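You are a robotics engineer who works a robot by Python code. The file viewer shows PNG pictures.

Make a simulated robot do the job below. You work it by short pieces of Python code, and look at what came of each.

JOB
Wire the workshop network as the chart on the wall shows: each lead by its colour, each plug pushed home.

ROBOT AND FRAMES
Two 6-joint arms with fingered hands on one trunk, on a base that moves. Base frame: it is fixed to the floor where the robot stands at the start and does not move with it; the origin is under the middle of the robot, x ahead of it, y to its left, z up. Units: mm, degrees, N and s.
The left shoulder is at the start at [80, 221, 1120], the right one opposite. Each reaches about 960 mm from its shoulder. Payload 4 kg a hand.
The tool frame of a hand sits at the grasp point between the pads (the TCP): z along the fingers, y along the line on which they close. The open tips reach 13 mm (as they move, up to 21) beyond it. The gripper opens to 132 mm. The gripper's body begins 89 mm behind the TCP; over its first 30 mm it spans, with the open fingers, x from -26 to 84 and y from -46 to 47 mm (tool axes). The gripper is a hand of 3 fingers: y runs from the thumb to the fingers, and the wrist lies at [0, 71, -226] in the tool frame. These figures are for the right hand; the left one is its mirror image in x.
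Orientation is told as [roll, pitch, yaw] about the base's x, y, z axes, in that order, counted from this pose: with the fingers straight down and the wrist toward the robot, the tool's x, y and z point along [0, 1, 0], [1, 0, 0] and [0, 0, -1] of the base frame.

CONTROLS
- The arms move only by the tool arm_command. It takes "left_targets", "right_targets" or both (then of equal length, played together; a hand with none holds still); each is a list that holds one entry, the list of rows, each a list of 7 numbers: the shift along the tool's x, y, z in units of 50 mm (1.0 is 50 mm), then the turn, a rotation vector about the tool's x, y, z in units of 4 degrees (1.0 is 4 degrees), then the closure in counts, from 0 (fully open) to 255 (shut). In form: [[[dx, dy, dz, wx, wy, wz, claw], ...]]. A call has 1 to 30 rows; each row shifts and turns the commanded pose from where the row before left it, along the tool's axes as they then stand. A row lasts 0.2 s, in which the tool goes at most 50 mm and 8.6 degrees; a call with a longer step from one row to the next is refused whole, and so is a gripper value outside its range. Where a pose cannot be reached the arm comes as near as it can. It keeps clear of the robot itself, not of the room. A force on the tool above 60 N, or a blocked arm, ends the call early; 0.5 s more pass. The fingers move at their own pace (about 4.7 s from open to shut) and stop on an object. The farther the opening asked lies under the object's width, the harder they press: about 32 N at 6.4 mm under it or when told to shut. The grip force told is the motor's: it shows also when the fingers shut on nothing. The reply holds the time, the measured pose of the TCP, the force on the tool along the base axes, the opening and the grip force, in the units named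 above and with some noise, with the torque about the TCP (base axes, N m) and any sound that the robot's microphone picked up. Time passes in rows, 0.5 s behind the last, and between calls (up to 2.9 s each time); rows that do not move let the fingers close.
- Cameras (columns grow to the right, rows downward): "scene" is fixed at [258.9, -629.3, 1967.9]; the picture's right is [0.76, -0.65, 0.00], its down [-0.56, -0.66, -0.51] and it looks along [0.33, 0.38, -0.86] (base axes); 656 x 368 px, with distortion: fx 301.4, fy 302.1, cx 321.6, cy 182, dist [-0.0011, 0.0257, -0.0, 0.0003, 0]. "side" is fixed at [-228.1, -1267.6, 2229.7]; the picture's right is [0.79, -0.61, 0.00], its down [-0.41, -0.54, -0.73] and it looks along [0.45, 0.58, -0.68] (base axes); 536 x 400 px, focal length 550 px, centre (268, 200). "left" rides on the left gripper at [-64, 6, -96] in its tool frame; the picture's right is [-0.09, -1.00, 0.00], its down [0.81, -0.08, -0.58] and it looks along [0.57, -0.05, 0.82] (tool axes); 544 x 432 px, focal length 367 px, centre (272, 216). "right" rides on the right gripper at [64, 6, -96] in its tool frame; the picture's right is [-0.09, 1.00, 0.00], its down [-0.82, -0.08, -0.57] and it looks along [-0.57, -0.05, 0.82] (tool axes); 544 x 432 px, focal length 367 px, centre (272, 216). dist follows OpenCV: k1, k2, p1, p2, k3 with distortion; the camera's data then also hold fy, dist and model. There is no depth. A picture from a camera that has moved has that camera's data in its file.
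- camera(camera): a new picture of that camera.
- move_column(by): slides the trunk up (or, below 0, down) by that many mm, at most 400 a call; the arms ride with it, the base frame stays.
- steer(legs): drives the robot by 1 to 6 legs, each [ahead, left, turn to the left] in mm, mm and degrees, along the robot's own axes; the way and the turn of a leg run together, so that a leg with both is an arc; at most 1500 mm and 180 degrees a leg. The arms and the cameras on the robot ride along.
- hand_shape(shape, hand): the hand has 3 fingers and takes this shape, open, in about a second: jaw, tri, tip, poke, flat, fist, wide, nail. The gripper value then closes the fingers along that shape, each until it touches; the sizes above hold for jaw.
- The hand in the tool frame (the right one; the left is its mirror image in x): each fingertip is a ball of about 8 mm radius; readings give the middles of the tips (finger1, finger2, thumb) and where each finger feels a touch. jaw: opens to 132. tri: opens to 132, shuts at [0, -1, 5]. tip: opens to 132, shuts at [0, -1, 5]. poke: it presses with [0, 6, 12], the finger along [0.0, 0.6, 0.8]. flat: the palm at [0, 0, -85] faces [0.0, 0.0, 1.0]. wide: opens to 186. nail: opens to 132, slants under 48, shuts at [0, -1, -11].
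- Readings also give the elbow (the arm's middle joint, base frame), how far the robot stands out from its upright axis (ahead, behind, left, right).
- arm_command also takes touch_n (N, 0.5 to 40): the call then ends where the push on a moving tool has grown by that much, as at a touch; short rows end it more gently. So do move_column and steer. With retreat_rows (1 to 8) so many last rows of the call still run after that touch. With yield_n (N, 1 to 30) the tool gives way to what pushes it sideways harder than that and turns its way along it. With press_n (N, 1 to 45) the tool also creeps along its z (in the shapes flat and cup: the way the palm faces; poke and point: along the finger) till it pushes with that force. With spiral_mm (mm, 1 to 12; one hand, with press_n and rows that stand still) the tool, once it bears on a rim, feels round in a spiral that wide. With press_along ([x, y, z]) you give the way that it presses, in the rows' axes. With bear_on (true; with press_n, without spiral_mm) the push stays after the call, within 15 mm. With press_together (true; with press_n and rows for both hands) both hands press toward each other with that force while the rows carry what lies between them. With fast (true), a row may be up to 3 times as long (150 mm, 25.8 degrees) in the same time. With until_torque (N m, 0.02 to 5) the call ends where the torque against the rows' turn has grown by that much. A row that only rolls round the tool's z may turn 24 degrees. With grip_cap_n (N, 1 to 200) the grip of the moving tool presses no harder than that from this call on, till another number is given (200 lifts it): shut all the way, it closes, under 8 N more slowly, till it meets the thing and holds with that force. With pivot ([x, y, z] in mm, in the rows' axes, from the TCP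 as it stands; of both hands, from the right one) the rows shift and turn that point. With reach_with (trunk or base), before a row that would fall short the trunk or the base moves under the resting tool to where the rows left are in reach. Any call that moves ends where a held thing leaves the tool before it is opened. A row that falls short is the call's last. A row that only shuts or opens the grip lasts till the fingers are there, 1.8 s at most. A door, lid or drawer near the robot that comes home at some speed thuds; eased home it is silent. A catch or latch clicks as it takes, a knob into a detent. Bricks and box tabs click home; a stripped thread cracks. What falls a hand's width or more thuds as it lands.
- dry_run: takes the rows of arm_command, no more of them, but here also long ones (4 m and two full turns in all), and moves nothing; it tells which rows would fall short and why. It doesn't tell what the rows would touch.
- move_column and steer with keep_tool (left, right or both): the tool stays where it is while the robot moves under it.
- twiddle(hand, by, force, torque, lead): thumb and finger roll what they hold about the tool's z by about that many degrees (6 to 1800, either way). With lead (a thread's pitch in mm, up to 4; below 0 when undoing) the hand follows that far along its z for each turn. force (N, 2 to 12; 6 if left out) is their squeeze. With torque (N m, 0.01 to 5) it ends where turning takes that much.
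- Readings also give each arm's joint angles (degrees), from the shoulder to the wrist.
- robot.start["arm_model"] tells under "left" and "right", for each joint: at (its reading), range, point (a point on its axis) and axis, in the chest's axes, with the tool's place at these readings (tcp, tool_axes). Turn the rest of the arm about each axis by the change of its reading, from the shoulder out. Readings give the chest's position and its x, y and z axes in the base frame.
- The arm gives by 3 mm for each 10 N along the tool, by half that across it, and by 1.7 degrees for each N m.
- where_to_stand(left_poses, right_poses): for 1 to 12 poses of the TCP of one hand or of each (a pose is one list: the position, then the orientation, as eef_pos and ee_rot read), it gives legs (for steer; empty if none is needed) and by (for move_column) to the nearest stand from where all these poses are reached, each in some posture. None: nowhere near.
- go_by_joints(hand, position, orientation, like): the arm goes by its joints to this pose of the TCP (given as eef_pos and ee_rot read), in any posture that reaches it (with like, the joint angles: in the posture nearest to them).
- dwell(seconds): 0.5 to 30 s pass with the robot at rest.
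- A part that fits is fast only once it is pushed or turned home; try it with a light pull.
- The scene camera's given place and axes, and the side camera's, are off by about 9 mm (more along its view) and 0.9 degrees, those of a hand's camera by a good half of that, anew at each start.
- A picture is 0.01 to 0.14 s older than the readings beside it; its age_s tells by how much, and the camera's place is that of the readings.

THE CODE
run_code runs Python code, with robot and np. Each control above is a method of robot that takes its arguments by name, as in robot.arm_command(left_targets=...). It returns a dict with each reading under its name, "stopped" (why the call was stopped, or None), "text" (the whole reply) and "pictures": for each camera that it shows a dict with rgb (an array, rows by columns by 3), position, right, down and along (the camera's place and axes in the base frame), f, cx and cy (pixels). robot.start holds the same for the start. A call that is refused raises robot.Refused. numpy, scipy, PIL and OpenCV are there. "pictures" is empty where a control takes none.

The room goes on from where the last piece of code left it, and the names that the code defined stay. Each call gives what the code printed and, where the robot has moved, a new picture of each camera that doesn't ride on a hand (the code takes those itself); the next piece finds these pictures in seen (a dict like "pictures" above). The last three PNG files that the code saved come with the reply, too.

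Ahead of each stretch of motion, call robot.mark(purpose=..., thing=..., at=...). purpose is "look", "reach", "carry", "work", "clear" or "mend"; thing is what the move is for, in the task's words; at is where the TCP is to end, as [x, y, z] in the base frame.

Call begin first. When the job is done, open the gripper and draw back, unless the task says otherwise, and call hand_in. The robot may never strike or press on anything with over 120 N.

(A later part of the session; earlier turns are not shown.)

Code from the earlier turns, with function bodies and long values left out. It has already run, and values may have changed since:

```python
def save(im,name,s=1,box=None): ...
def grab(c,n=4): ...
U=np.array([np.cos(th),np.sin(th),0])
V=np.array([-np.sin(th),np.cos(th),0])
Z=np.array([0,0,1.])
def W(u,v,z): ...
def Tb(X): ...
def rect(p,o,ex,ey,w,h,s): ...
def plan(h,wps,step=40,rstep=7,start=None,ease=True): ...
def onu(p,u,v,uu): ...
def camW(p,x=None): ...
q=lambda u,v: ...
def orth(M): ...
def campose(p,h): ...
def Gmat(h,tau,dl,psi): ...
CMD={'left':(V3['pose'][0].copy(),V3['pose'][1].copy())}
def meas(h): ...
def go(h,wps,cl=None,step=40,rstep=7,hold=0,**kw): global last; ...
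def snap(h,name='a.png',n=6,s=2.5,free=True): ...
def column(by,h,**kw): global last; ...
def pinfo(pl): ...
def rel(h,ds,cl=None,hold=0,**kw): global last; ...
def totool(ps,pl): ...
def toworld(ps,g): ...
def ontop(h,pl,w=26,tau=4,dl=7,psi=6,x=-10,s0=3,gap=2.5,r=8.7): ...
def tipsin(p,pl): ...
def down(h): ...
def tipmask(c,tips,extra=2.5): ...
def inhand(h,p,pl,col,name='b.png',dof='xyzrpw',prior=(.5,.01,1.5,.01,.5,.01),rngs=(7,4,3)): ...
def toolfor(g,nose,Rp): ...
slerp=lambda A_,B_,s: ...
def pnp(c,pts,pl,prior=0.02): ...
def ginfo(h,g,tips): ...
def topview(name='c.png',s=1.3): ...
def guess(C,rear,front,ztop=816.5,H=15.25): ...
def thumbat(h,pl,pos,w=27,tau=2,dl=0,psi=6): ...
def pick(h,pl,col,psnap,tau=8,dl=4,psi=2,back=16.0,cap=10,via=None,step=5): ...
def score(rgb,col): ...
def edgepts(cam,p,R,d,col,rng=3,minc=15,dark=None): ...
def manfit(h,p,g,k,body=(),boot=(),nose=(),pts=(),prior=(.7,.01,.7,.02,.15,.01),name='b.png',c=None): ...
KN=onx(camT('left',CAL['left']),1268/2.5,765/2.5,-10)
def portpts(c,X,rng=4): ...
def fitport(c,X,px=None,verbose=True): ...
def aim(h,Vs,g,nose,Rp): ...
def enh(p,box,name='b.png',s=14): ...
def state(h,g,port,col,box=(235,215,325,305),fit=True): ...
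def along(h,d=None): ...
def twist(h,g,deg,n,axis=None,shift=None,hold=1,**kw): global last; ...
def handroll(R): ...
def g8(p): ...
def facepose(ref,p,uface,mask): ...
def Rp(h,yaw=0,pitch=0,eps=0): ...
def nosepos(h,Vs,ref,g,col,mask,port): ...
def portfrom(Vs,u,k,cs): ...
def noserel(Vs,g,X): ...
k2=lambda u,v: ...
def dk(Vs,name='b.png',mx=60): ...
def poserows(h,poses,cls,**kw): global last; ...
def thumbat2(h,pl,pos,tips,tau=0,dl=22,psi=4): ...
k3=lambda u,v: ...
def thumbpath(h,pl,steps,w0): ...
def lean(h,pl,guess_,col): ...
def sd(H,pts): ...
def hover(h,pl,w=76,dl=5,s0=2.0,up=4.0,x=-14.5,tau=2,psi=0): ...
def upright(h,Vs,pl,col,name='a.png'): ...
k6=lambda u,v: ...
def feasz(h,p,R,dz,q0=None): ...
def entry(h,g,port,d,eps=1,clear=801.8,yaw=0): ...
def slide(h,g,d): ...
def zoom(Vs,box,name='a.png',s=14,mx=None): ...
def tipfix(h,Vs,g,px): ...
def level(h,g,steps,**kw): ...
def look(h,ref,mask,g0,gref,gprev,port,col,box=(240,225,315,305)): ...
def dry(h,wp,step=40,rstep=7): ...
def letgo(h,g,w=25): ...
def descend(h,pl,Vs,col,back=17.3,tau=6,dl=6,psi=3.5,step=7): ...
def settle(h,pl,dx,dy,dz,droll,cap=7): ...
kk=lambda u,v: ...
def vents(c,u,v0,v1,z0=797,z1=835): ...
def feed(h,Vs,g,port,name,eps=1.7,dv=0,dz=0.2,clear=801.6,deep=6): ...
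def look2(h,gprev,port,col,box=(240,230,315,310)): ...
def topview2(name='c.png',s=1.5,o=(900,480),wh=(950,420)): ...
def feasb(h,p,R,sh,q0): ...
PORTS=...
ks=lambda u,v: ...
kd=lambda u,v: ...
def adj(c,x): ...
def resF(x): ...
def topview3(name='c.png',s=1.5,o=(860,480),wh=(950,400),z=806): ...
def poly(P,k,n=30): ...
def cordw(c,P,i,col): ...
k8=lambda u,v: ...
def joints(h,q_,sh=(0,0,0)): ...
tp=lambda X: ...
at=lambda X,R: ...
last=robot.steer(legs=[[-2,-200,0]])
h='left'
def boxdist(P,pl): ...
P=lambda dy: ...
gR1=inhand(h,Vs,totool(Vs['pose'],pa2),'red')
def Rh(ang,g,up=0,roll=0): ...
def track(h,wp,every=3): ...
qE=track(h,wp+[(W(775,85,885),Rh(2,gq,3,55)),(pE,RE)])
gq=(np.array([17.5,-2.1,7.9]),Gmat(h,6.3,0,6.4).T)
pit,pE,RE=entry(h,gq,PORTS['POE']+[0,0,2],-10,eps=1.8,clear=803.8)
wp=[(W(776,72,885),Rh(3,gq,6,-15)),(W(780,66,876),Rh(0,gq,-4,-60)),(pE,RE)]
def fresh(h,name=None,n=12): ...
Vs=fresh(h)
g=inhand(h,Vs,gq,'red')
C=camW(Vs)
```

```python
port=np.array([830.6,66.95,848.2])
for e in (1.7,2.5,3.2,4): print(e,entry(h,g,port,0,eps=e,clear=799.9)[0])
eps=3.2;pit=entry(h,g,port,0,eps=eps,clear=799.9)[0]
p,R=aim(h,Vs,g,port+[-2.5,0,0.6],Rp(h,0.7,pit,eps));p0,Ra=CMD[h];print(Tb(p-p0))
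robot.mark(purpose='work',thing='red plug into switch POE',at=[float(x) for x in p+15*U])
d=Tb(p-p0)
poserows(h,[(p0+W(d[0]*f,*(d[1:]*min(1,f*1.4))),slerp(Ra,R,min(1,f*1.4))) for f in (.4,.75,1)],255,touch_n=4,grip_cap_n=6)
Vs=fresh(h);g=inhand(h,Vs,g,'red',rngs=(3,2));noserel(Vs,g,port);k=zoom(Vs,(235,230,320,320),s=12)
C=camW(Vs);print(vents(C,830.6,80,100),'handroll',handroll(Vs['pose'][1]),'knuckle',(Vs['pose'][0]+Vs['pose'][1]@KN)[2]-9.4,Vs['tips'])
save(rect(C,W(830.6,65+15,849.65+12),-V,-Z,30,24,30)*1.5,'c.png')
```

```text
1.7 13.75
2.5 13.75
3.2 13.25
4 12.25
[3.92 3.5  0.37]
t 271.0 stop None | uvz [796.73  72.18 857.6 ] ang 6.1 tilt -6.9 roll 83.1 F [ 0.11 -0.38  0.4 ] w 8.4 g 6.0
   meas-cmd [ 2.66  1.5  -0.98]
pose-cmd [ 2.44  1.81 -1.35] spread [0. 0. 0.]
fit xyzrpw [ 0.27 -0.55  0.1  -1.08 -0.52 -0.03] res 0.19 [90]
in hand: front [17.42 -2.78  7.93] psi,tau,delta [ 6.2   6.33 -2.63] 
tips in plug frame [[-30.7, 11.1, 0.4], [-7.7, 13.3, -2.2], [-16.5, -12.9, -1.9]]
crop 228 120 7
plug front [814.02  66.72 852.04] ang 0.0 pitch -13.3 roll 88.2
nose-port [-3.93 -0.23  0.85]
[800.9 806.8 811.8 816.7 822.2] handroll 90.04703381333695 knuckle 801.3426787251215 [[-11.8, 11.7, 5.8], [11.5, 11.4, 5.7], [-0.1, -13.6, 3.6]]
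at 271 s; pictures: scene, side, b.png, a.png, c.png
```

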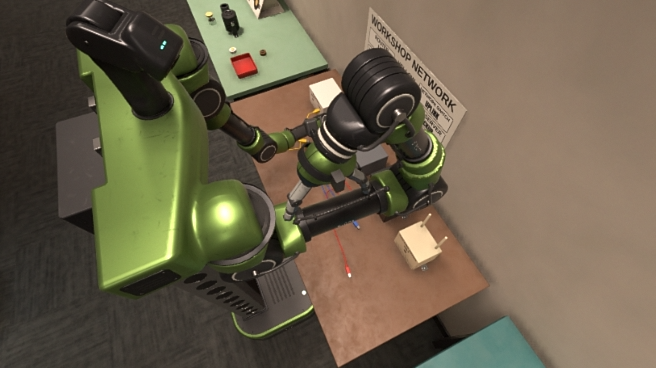

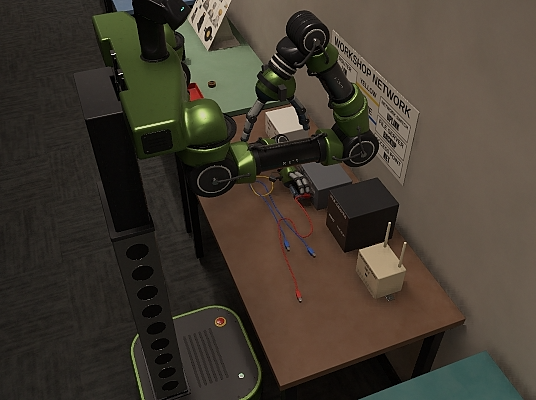

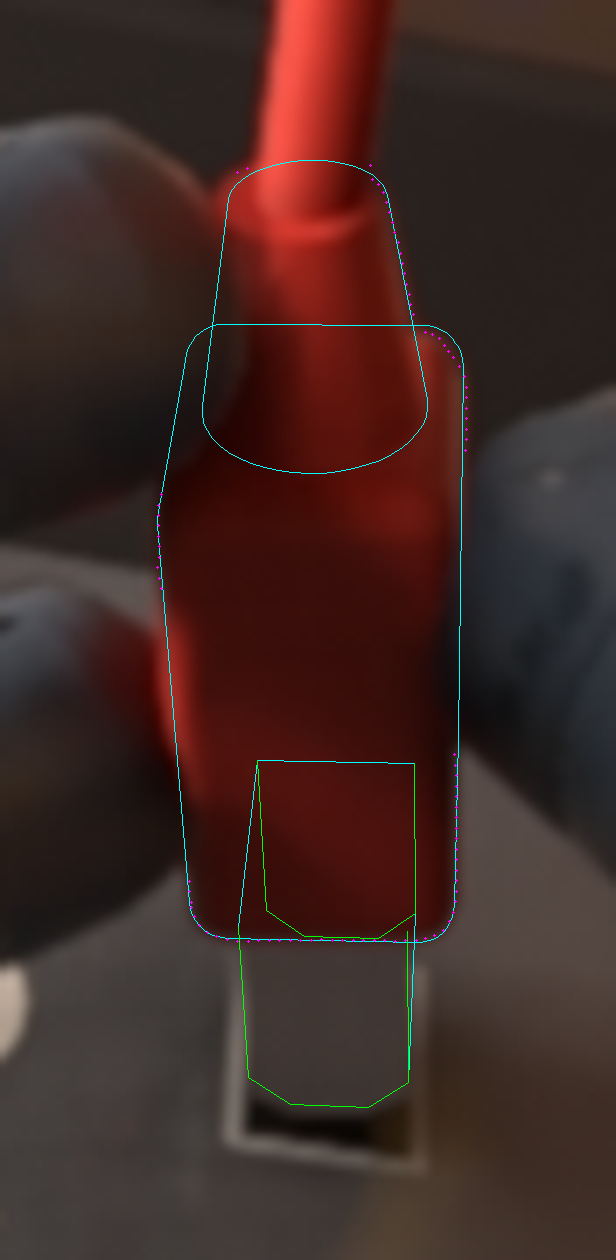

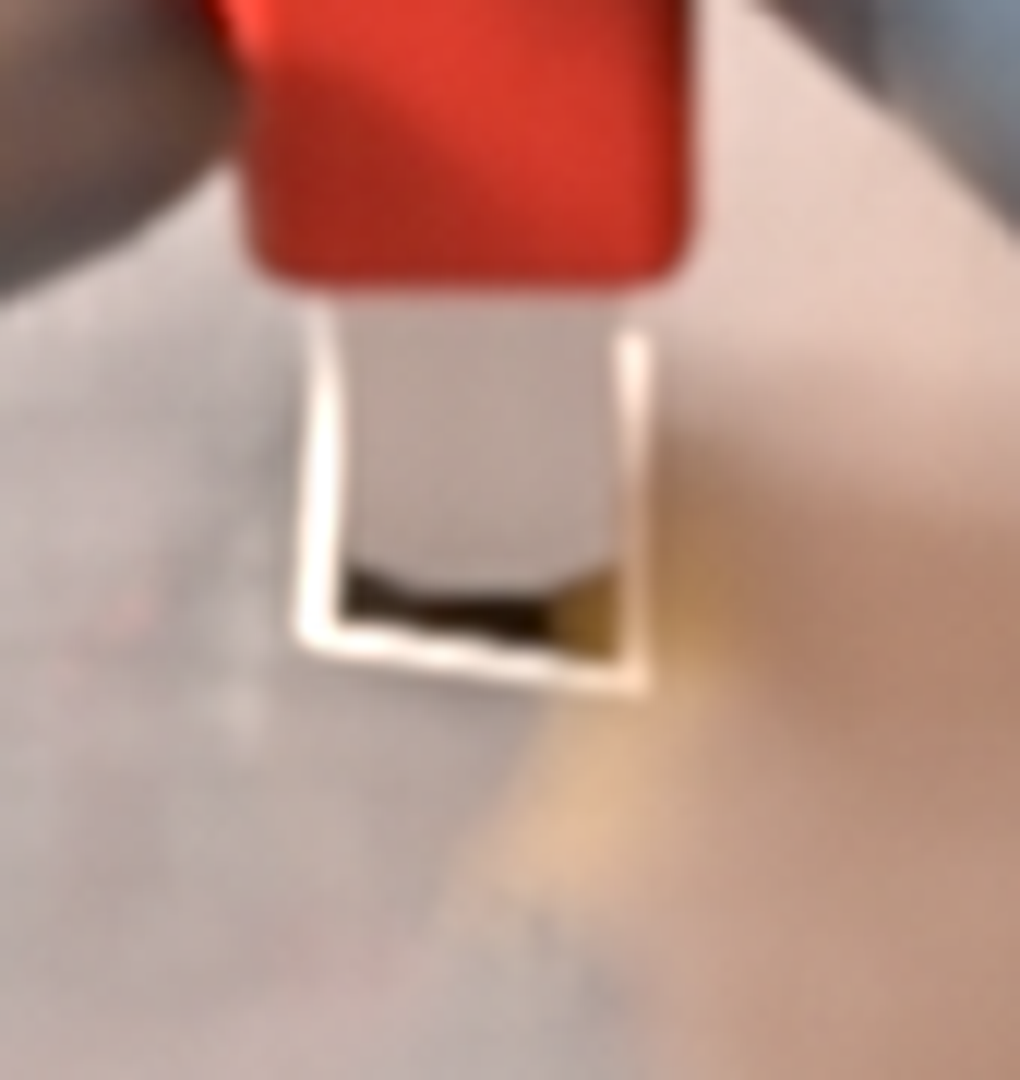

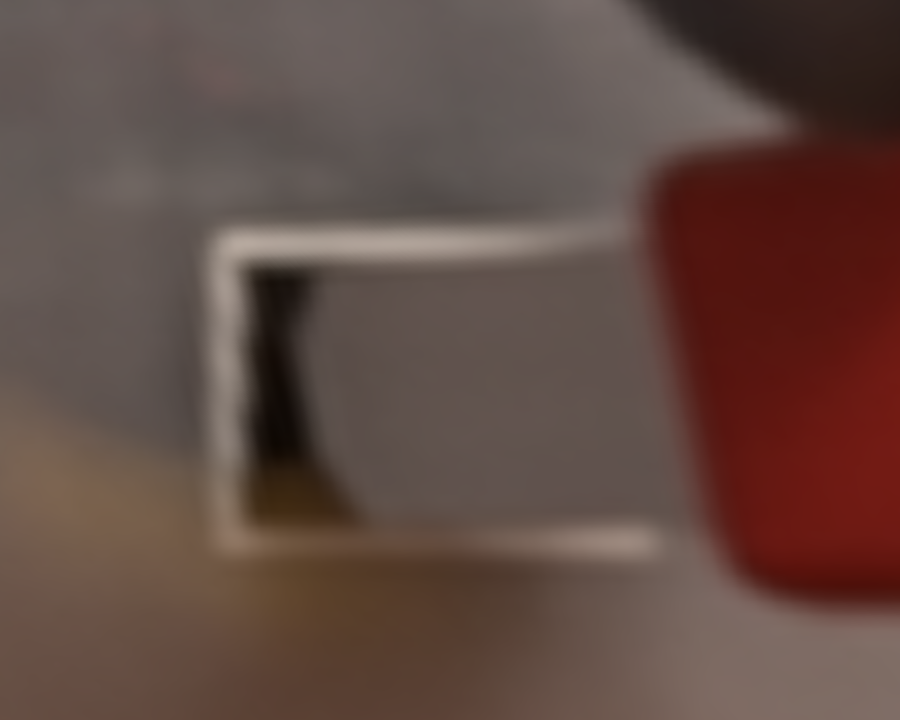

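```python
level(h,g,[(1.25*i,0,-0.3*min(i,2)/2-0.04*i,min(1.0,.4*i),min(.5,.2*i)) for i in range(1,8)],touch_n=5)
def look3(h,gprev,port,col,vv=None):
    Vs=fresh(h);gn=inhand(h,Vs,gprev,col,rngs=(3,2));noserel(Vs,gn,port);zoom(Vs,(235,230,320,320),s=12)
    C=camW(Vs);print(vents(C,830.6,port[1]+15,port[1]+35),'handroll %.1f knuckle %.1f'%(handroll(Vs['pose'][1]),(Vs['pose'][0]+Vs['pose'][1]@KN)[2]-9.4))
    r=rect(C,W(830.6,port[1]+15,849.65+12),-V,-Z,30,24,30);save((r/np.percentile(r,99.8)).clip(0,1)*255,'c.png');return Vs,gn
gpre=g;Vs,g1=look3(h,g,port,'red')
```

```text
t 273.0 stop stopped in row 7 (left hand): the force on the tool changed by as much as was asked; the commanded pose now lies on the row's line, as far along as the tool got | uvz [800.78  70.43 857.3 ] ang 6.2 tilt -6.2 roll 83.8 F [-2.59  1.02  0.2 ] w 8.3 g 6.1
   meas-cmd [-2.09  0.38 -0.88]
[[-11.8, 11.7, 5.8], [11.5, 11.4, 5.7], [-0.1, -13.6, 3.6]] [[-10.5, 6.2, 6.4], [10.5, 6.2, 5.1], [1.1, -6.0, 4.1]] [ 0.01 -0.01 -0.04]
["stopped in row 7 (left hand): the force on the tool changed by as much as was asked; the commanded pose now lies on the row's line, as far along as the tool got"]
pose-cmd [-0.38  0.86 -0.97] spread [0. 0. 0.]
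fit xyzrpw [-0.15  0.1  -0.27  0.45  0.46  0.2 ] res 0.19 [89]
in hand: front [17.33 -2.6   7.55] psi,tau,delta [ 5.95  5.92 -3.12] 
tips in plug frame [[-30.5, 11.1, 0.5], [-7.5, 13.2, -2.0], [-16.4, -13.0, -1.5]]
crop 227 120 7
plug front [817.66  66.46 850.87] ang 0.5 pitch -12.5 roll 87.3
nose-port [-0.25 -0.39 -0.15]
[805.4 810.8] handroll 89.8 knuckle 799.9
at 273 s; pictures: scene, side, b.png, a.png, c.png
```

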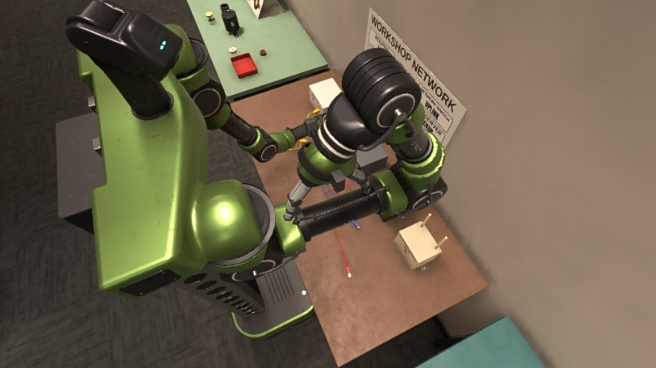

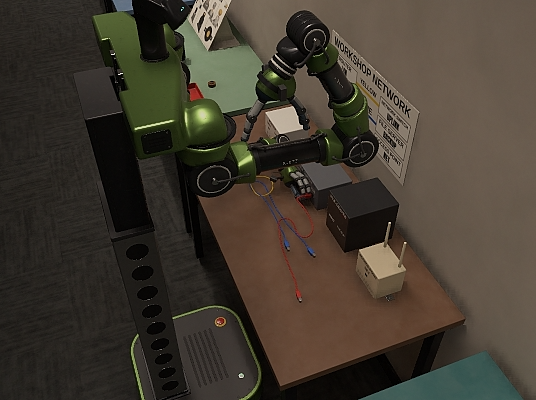

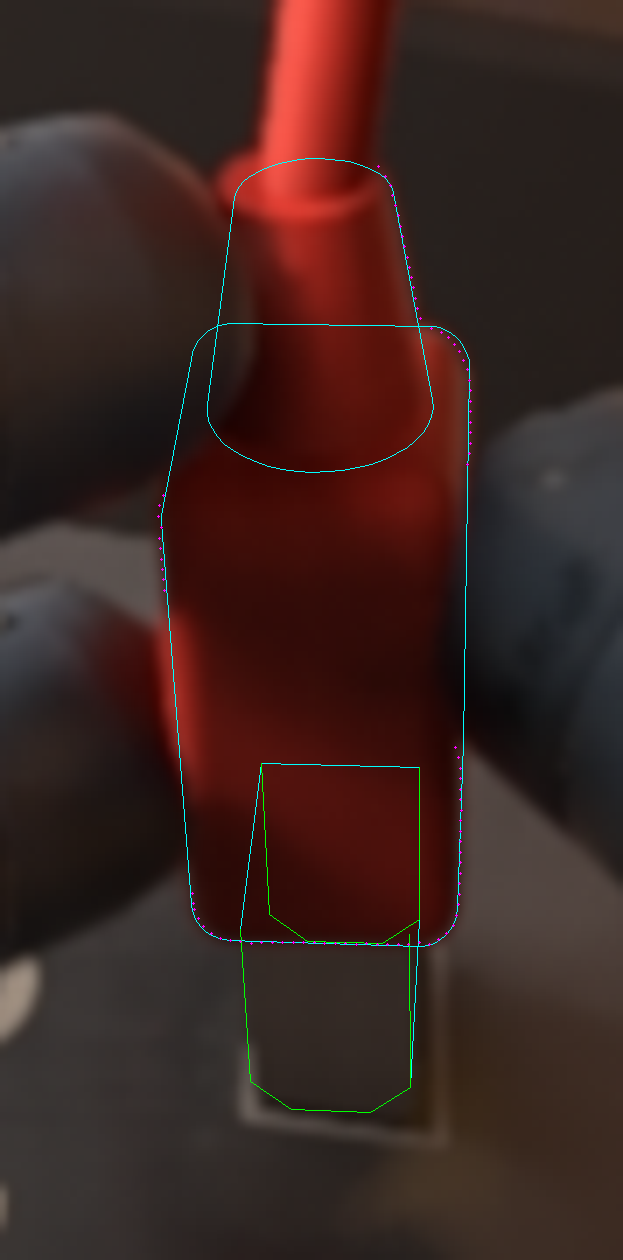

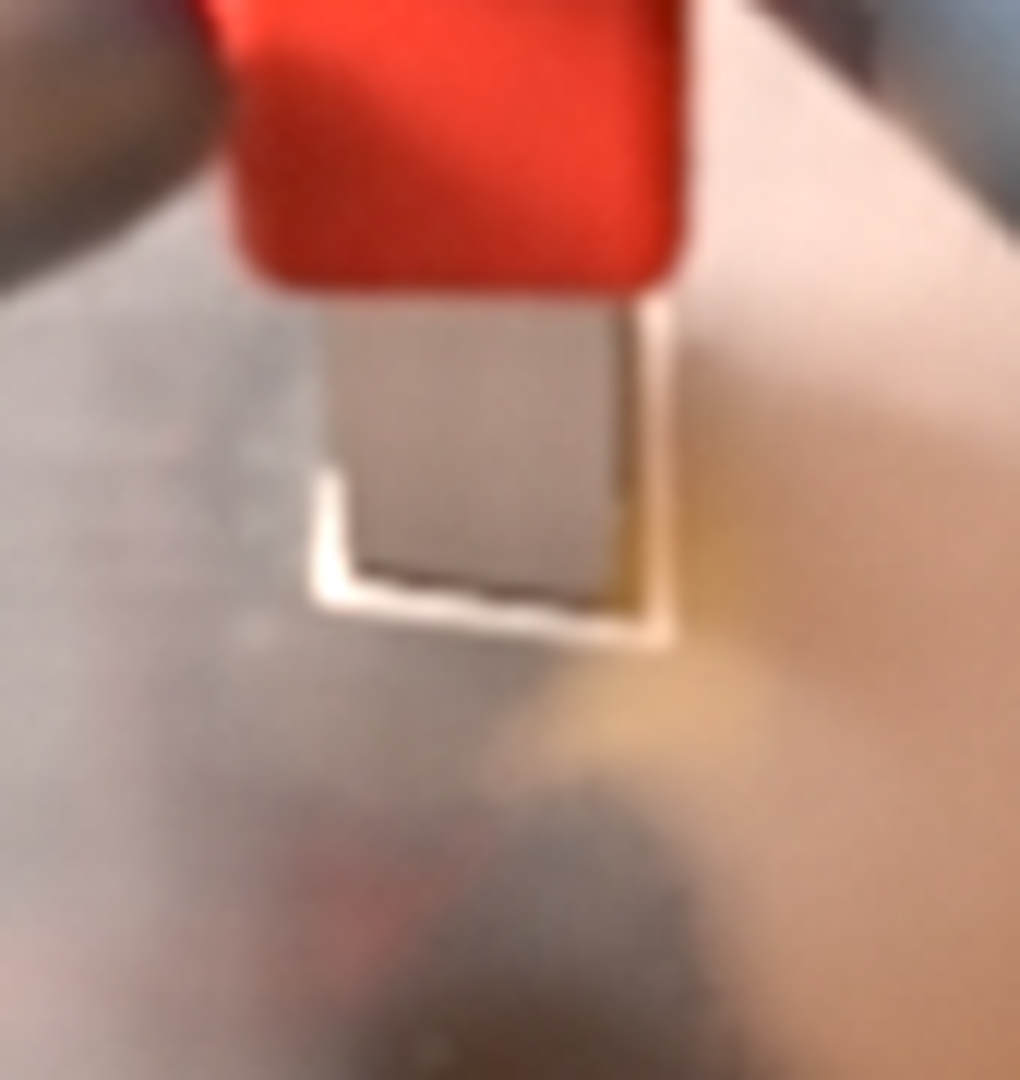

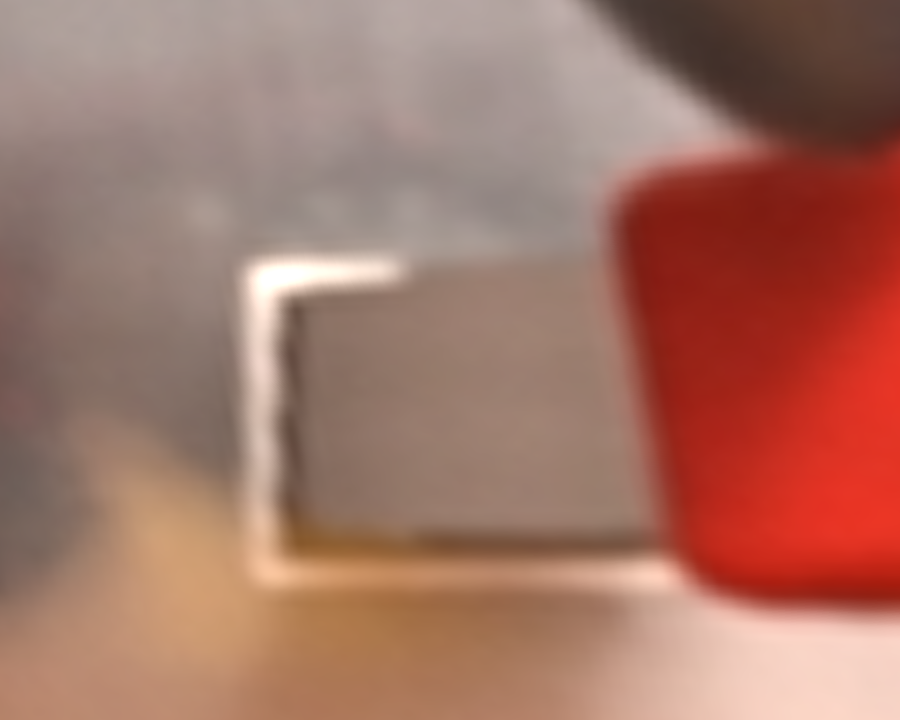

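```python
level(h,g1,[(1.0+0.95*i,min(.6,.3*i),min(.6,.15*i),1.0*i,0.58*i) for i in range(1,8)],touch_n=10,grip_cap_n=10)
Vs,g2=look3(h,g1,port,'red')
```

```text
t 275.0 stop stopped in row 7 (left hand): the force on the tool changed by as much as was asked; the commanded pose now lies on the row's line, as far along as the tool got | uvz [800.52  70.25 854.8 ] ang 6.1 tilt -0.5 roll 87.3 F [-6.67 -0.68 -2.1 ] w 8.3 g 9.7
   meas-cmd [-6.25 -0.76  1.07]
[[-11.8, 11.7, 5.8], [12.4, 11.2, 4.6], [-0.1, -13.6, 3.6]] [[-10.1, 6.1, 6.2], [11.5, 5.0, 5.7], [0.3, -6.3, 3.4]] [-0.01  0.02 -0.05]
["stopped in row 7 (left hand): the force on the tool changed by as much as was asked; the commanded pose now lies on the row's line, as far along as the tool got"]
pose-cmd [0.63 0.4  0.19] spread [0. 0. 0.]
fit xyzrpw [-0.75 -0.34 -0.19 -1.4   0.49 -1.78] res 0.17 [88]
in hand: front [16.53 -3.24  7.13] psi,tau,delta [ 7.86  5.26 -1.78] 
tips in plug frame [[-30.1, 10.9, 0.8], [-6.3, 13.6, -2.6], [-15.3, -12.7, -1.7]]
crop 228 118 7
plug front [818.91  65.86 851.47] ang 1.4 pitch -8.8 roll 85.7
nose-port [ 1.16 -0.77  1.29]
[804.1 813.1 823.3] handroll 87.5 knuckle 801.3
at 275 s; pictures: scene, side, b.png, a.png, c.png
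```

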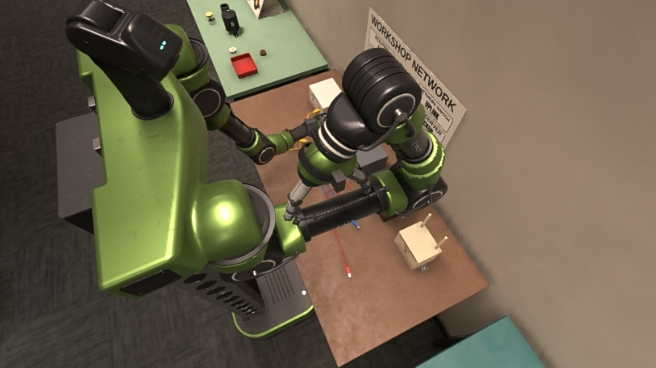

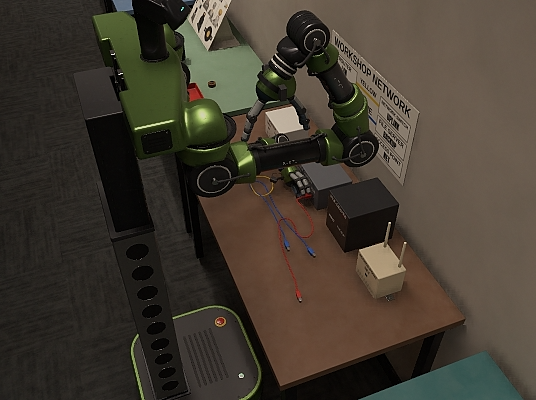

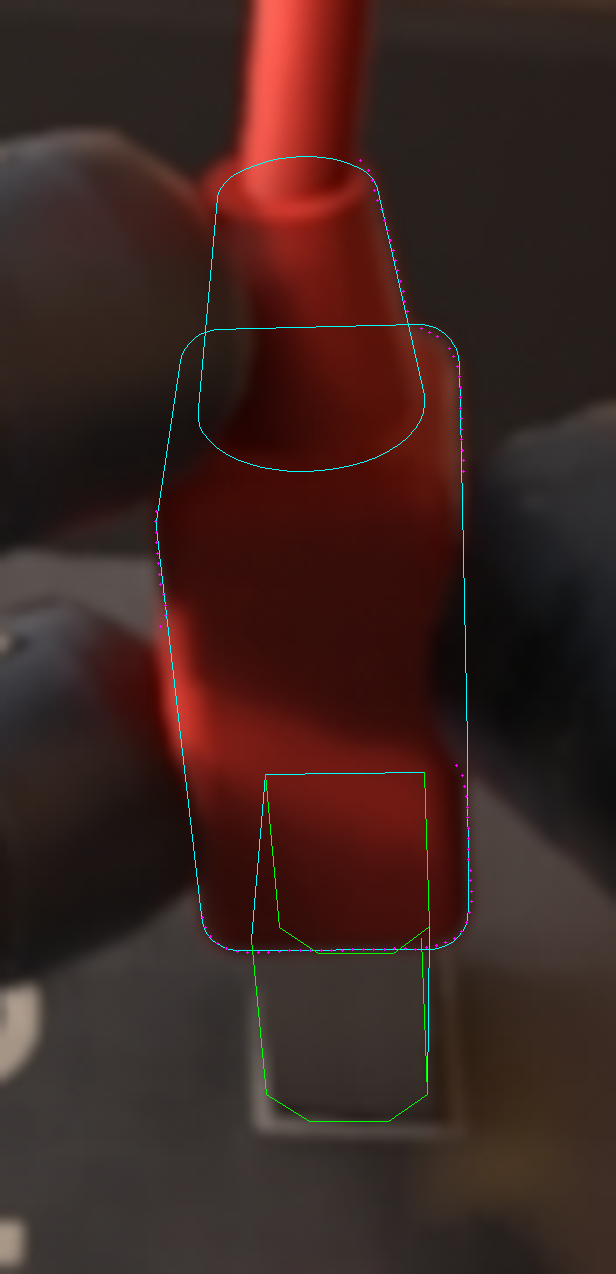

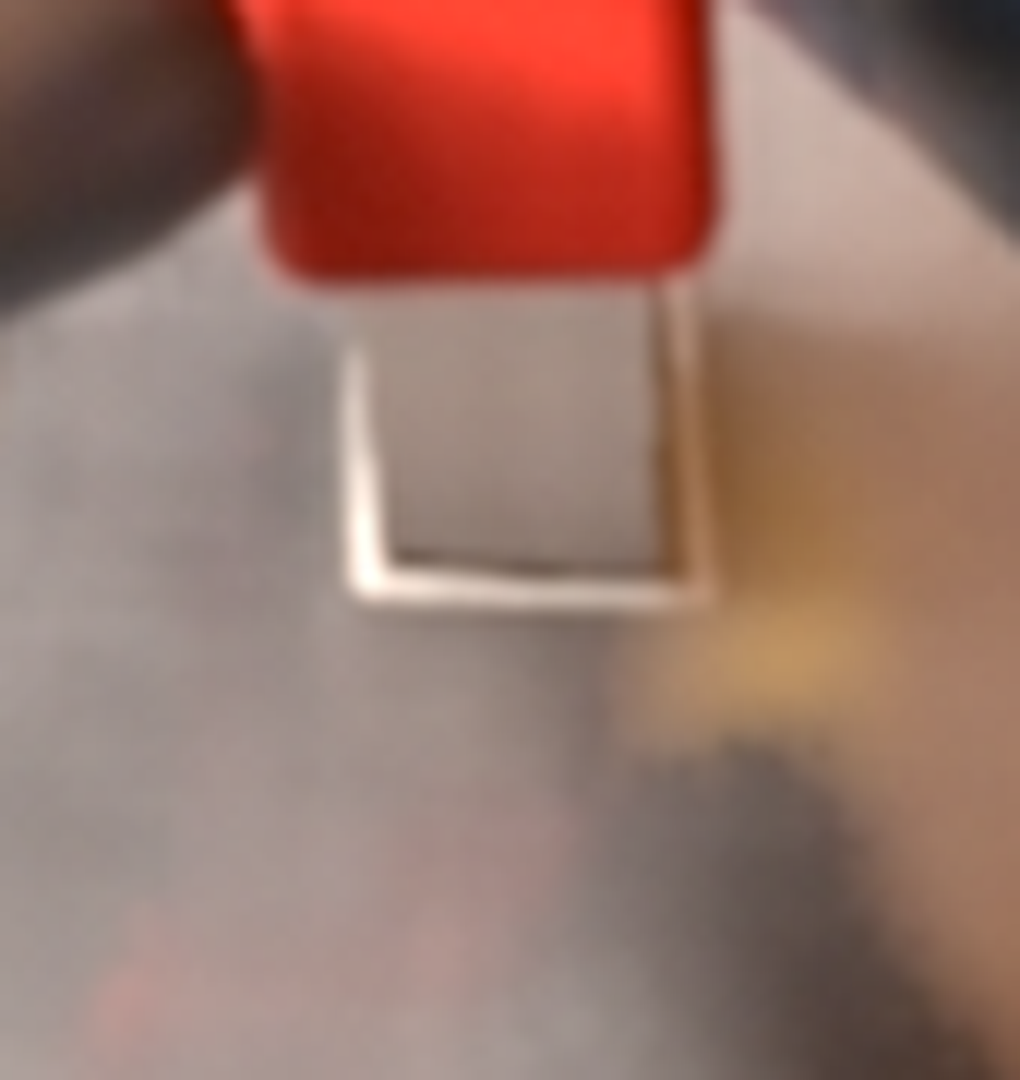

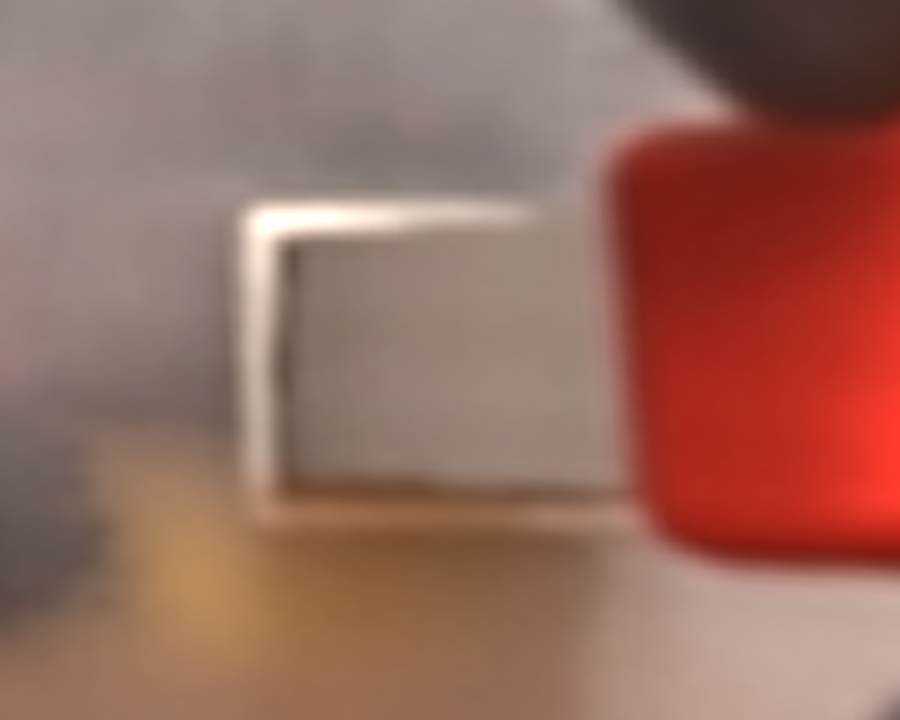

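```python
st=[(-1.2,0,-.4,-2.2,-.8),(-1.6,0,-.7,-4.5,-2.0),(-1.6,0,-.8,-6.8,-3.3),(-1.2,0,-.8,-8.8,-4.6),(-.3,0,-.85,-8.8,-4.6),(.6,0,-.9,-8.8,-4.6)]
level(h,g2,st,touch_n=8,grip_cap_n=7)
Vs,g3=look3(h,g2,port,'red')
```

```text
t 276.5 stop None | uvz [801.35  70.6  860.6 ] ang 6.6 tilt -8.8 roll 81.2 F [-6.47 -1.03  0.5 ] w 8.0 g 7.3
   meas-cmd [-0.77  0.2   1.63]
[[-11.8, 11.7, 5.8], [12.4, 11.2, 4.6], [-0.1, -13.6, 3.6]] [[-8.8, 6.8, 5.9], [11.7, 4.9, 5.2], [1.2, -6.2, 3.3]] [-0.03 -0.02 -0.03]
[]
pose-cmd [-0.09  0.86  0.4 ] spread [0. 0. 0.]
fit xyzrpw [-0.22  0.02  0.2   1.85 -1.24  0.59] res 0.19 [87]
in hand: front [16.28 -3.08  7.6 ] psi,tau,delta [ 7.1   6.73 -3.47] 
tips in plug frame [[-29.8, 11.0, 0.6], [-6.0, 13.4, -3.4], [-15.2, -12.7, -1.4]]
crop 227 117 7
plug front [819.12  66.18 852.69] ang 0.2 pitch -16.2 roll 88.1
nose-port [ 1.   -0.72  0.85]
[802.  804.2 807.7 812.7 817.4] handroll 90.6 knuckle 802.5
at 276 s; pictures: scene, side, b.png, a.png, c.png
```

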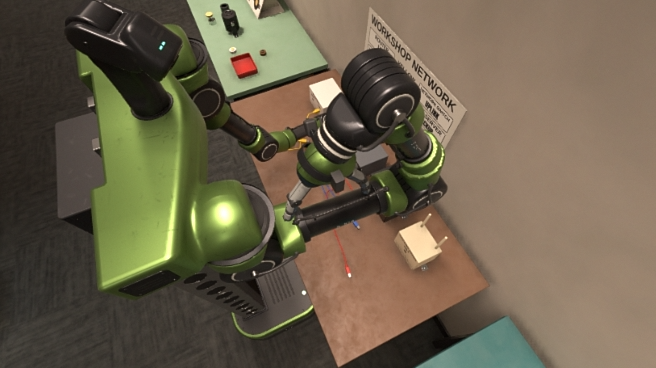

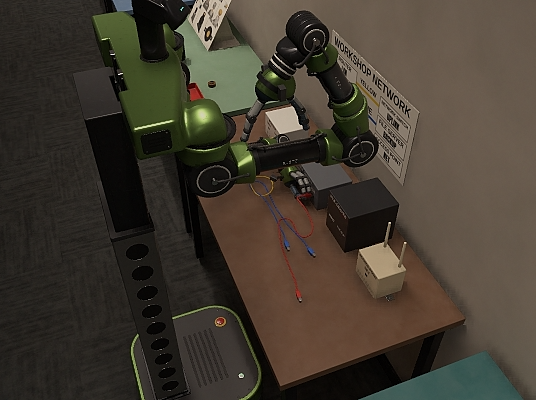

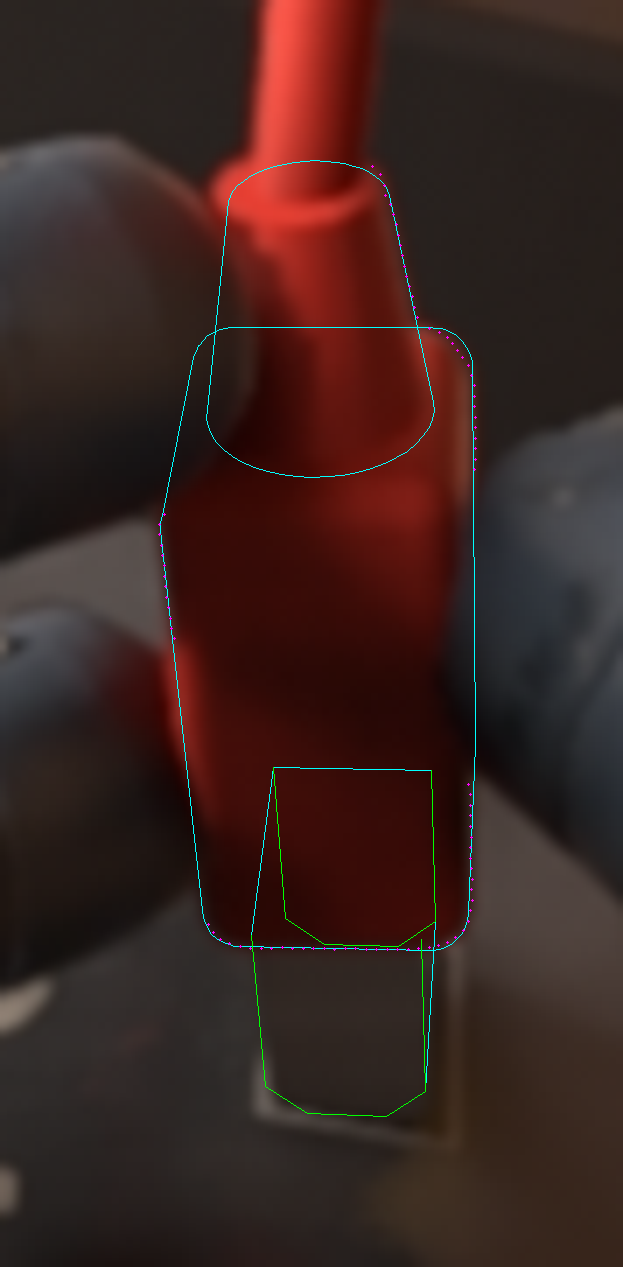

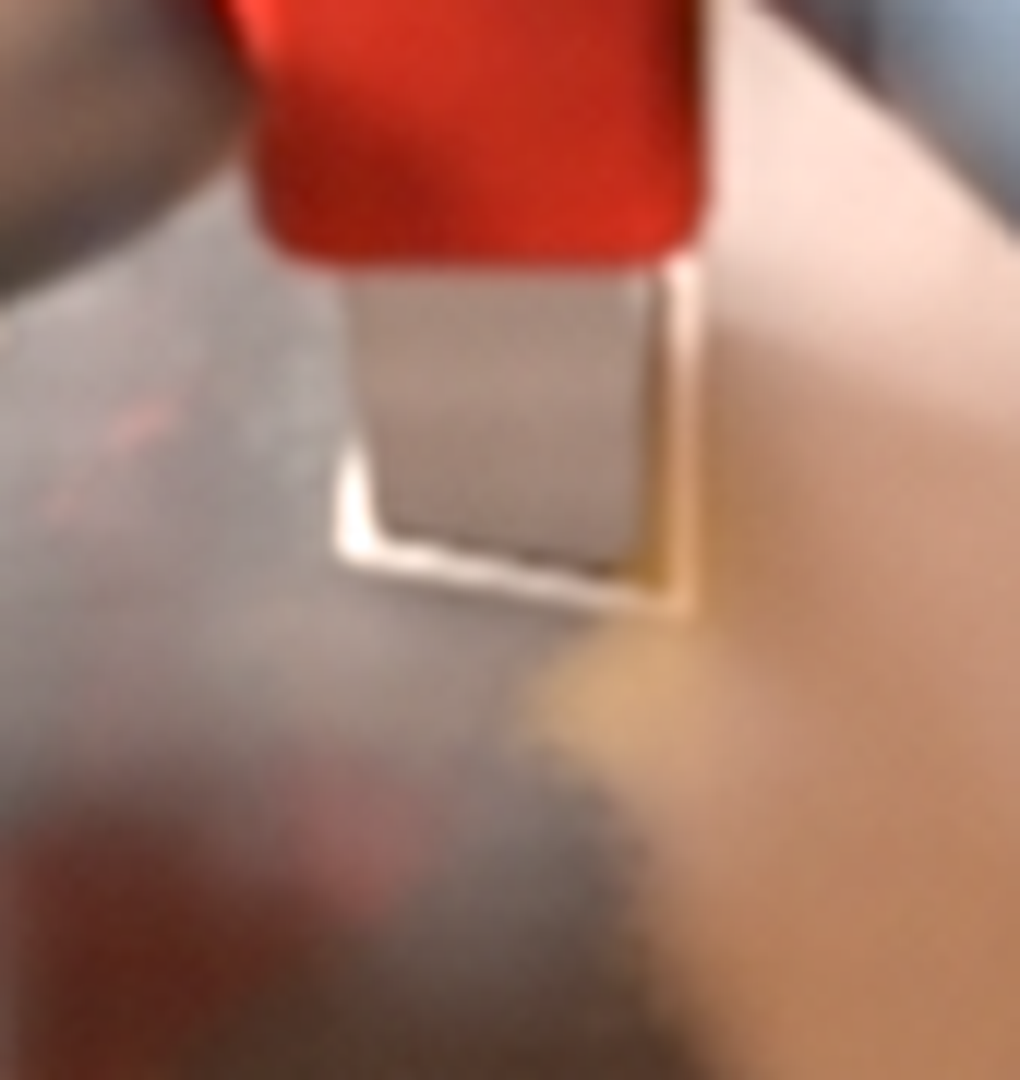

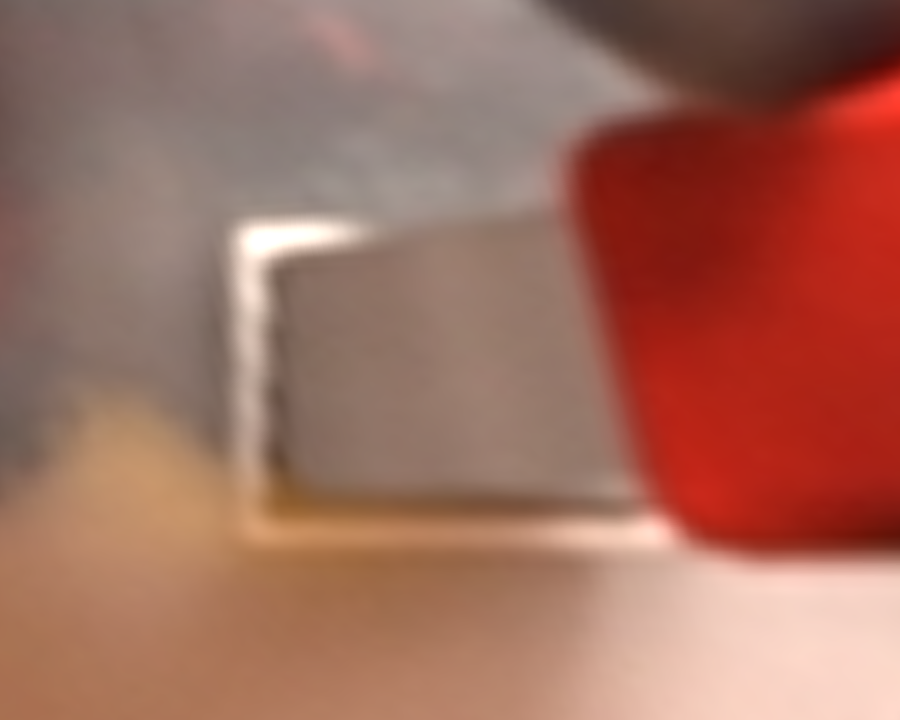

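```python
level(h,g3,[(-2,0,-.3,1,0),(-3.2,0,-1.0,2.5,0)])
Vs,g4=look3(h,g3,port,'red')
```

```text
t 277.4 stop None | uvz [799.75  72.53 858.2 ] ang 6.4 tilt -6.2 roll 83.7 F [-0.47 -0.55 -0.2 ] w 8.5 g 5.1
   meas-cmd [1.36 1.66 1.98]
[[-11.8, 11.7, 5.8], [12.1, 12.1, 4.9], [-0.1, -13.6, 3.6]] [[-9.4, 5.5, 6.0], [11.2, 4.8, 5.4], [1.2, -5.7, 4.9]] [ 0.01  0.   -0.04]
[]
pose-cmd [2.23 1.85 1.37] spread [0. 0. 0.]
fit xyzrpw [ 0.43  0.16  0.2   0.47 -0.58  0.73] res 0.22 [90]
in hand: front [16.7  -2.83  8.  ] psi,tau,delta [ 6.33  7.37 -3.86] 
tips in plug frame [[-30.1, 11.1, 0.5], [-6.7, 14.0, -3.5], [-15.8, -12.9, -1.5]]
crop 227 119 7
plug front [818.58  66.73 852.49] ang -0.7 pitch -12.9 roll 88.0
nose-port [ 0.65 -0.38  1.37]
[807.7 812.9 823.3] handroll 91.1 knuckle 800.7
at 277 s; pictures: scene, side, b.png, a.png, c.png
```

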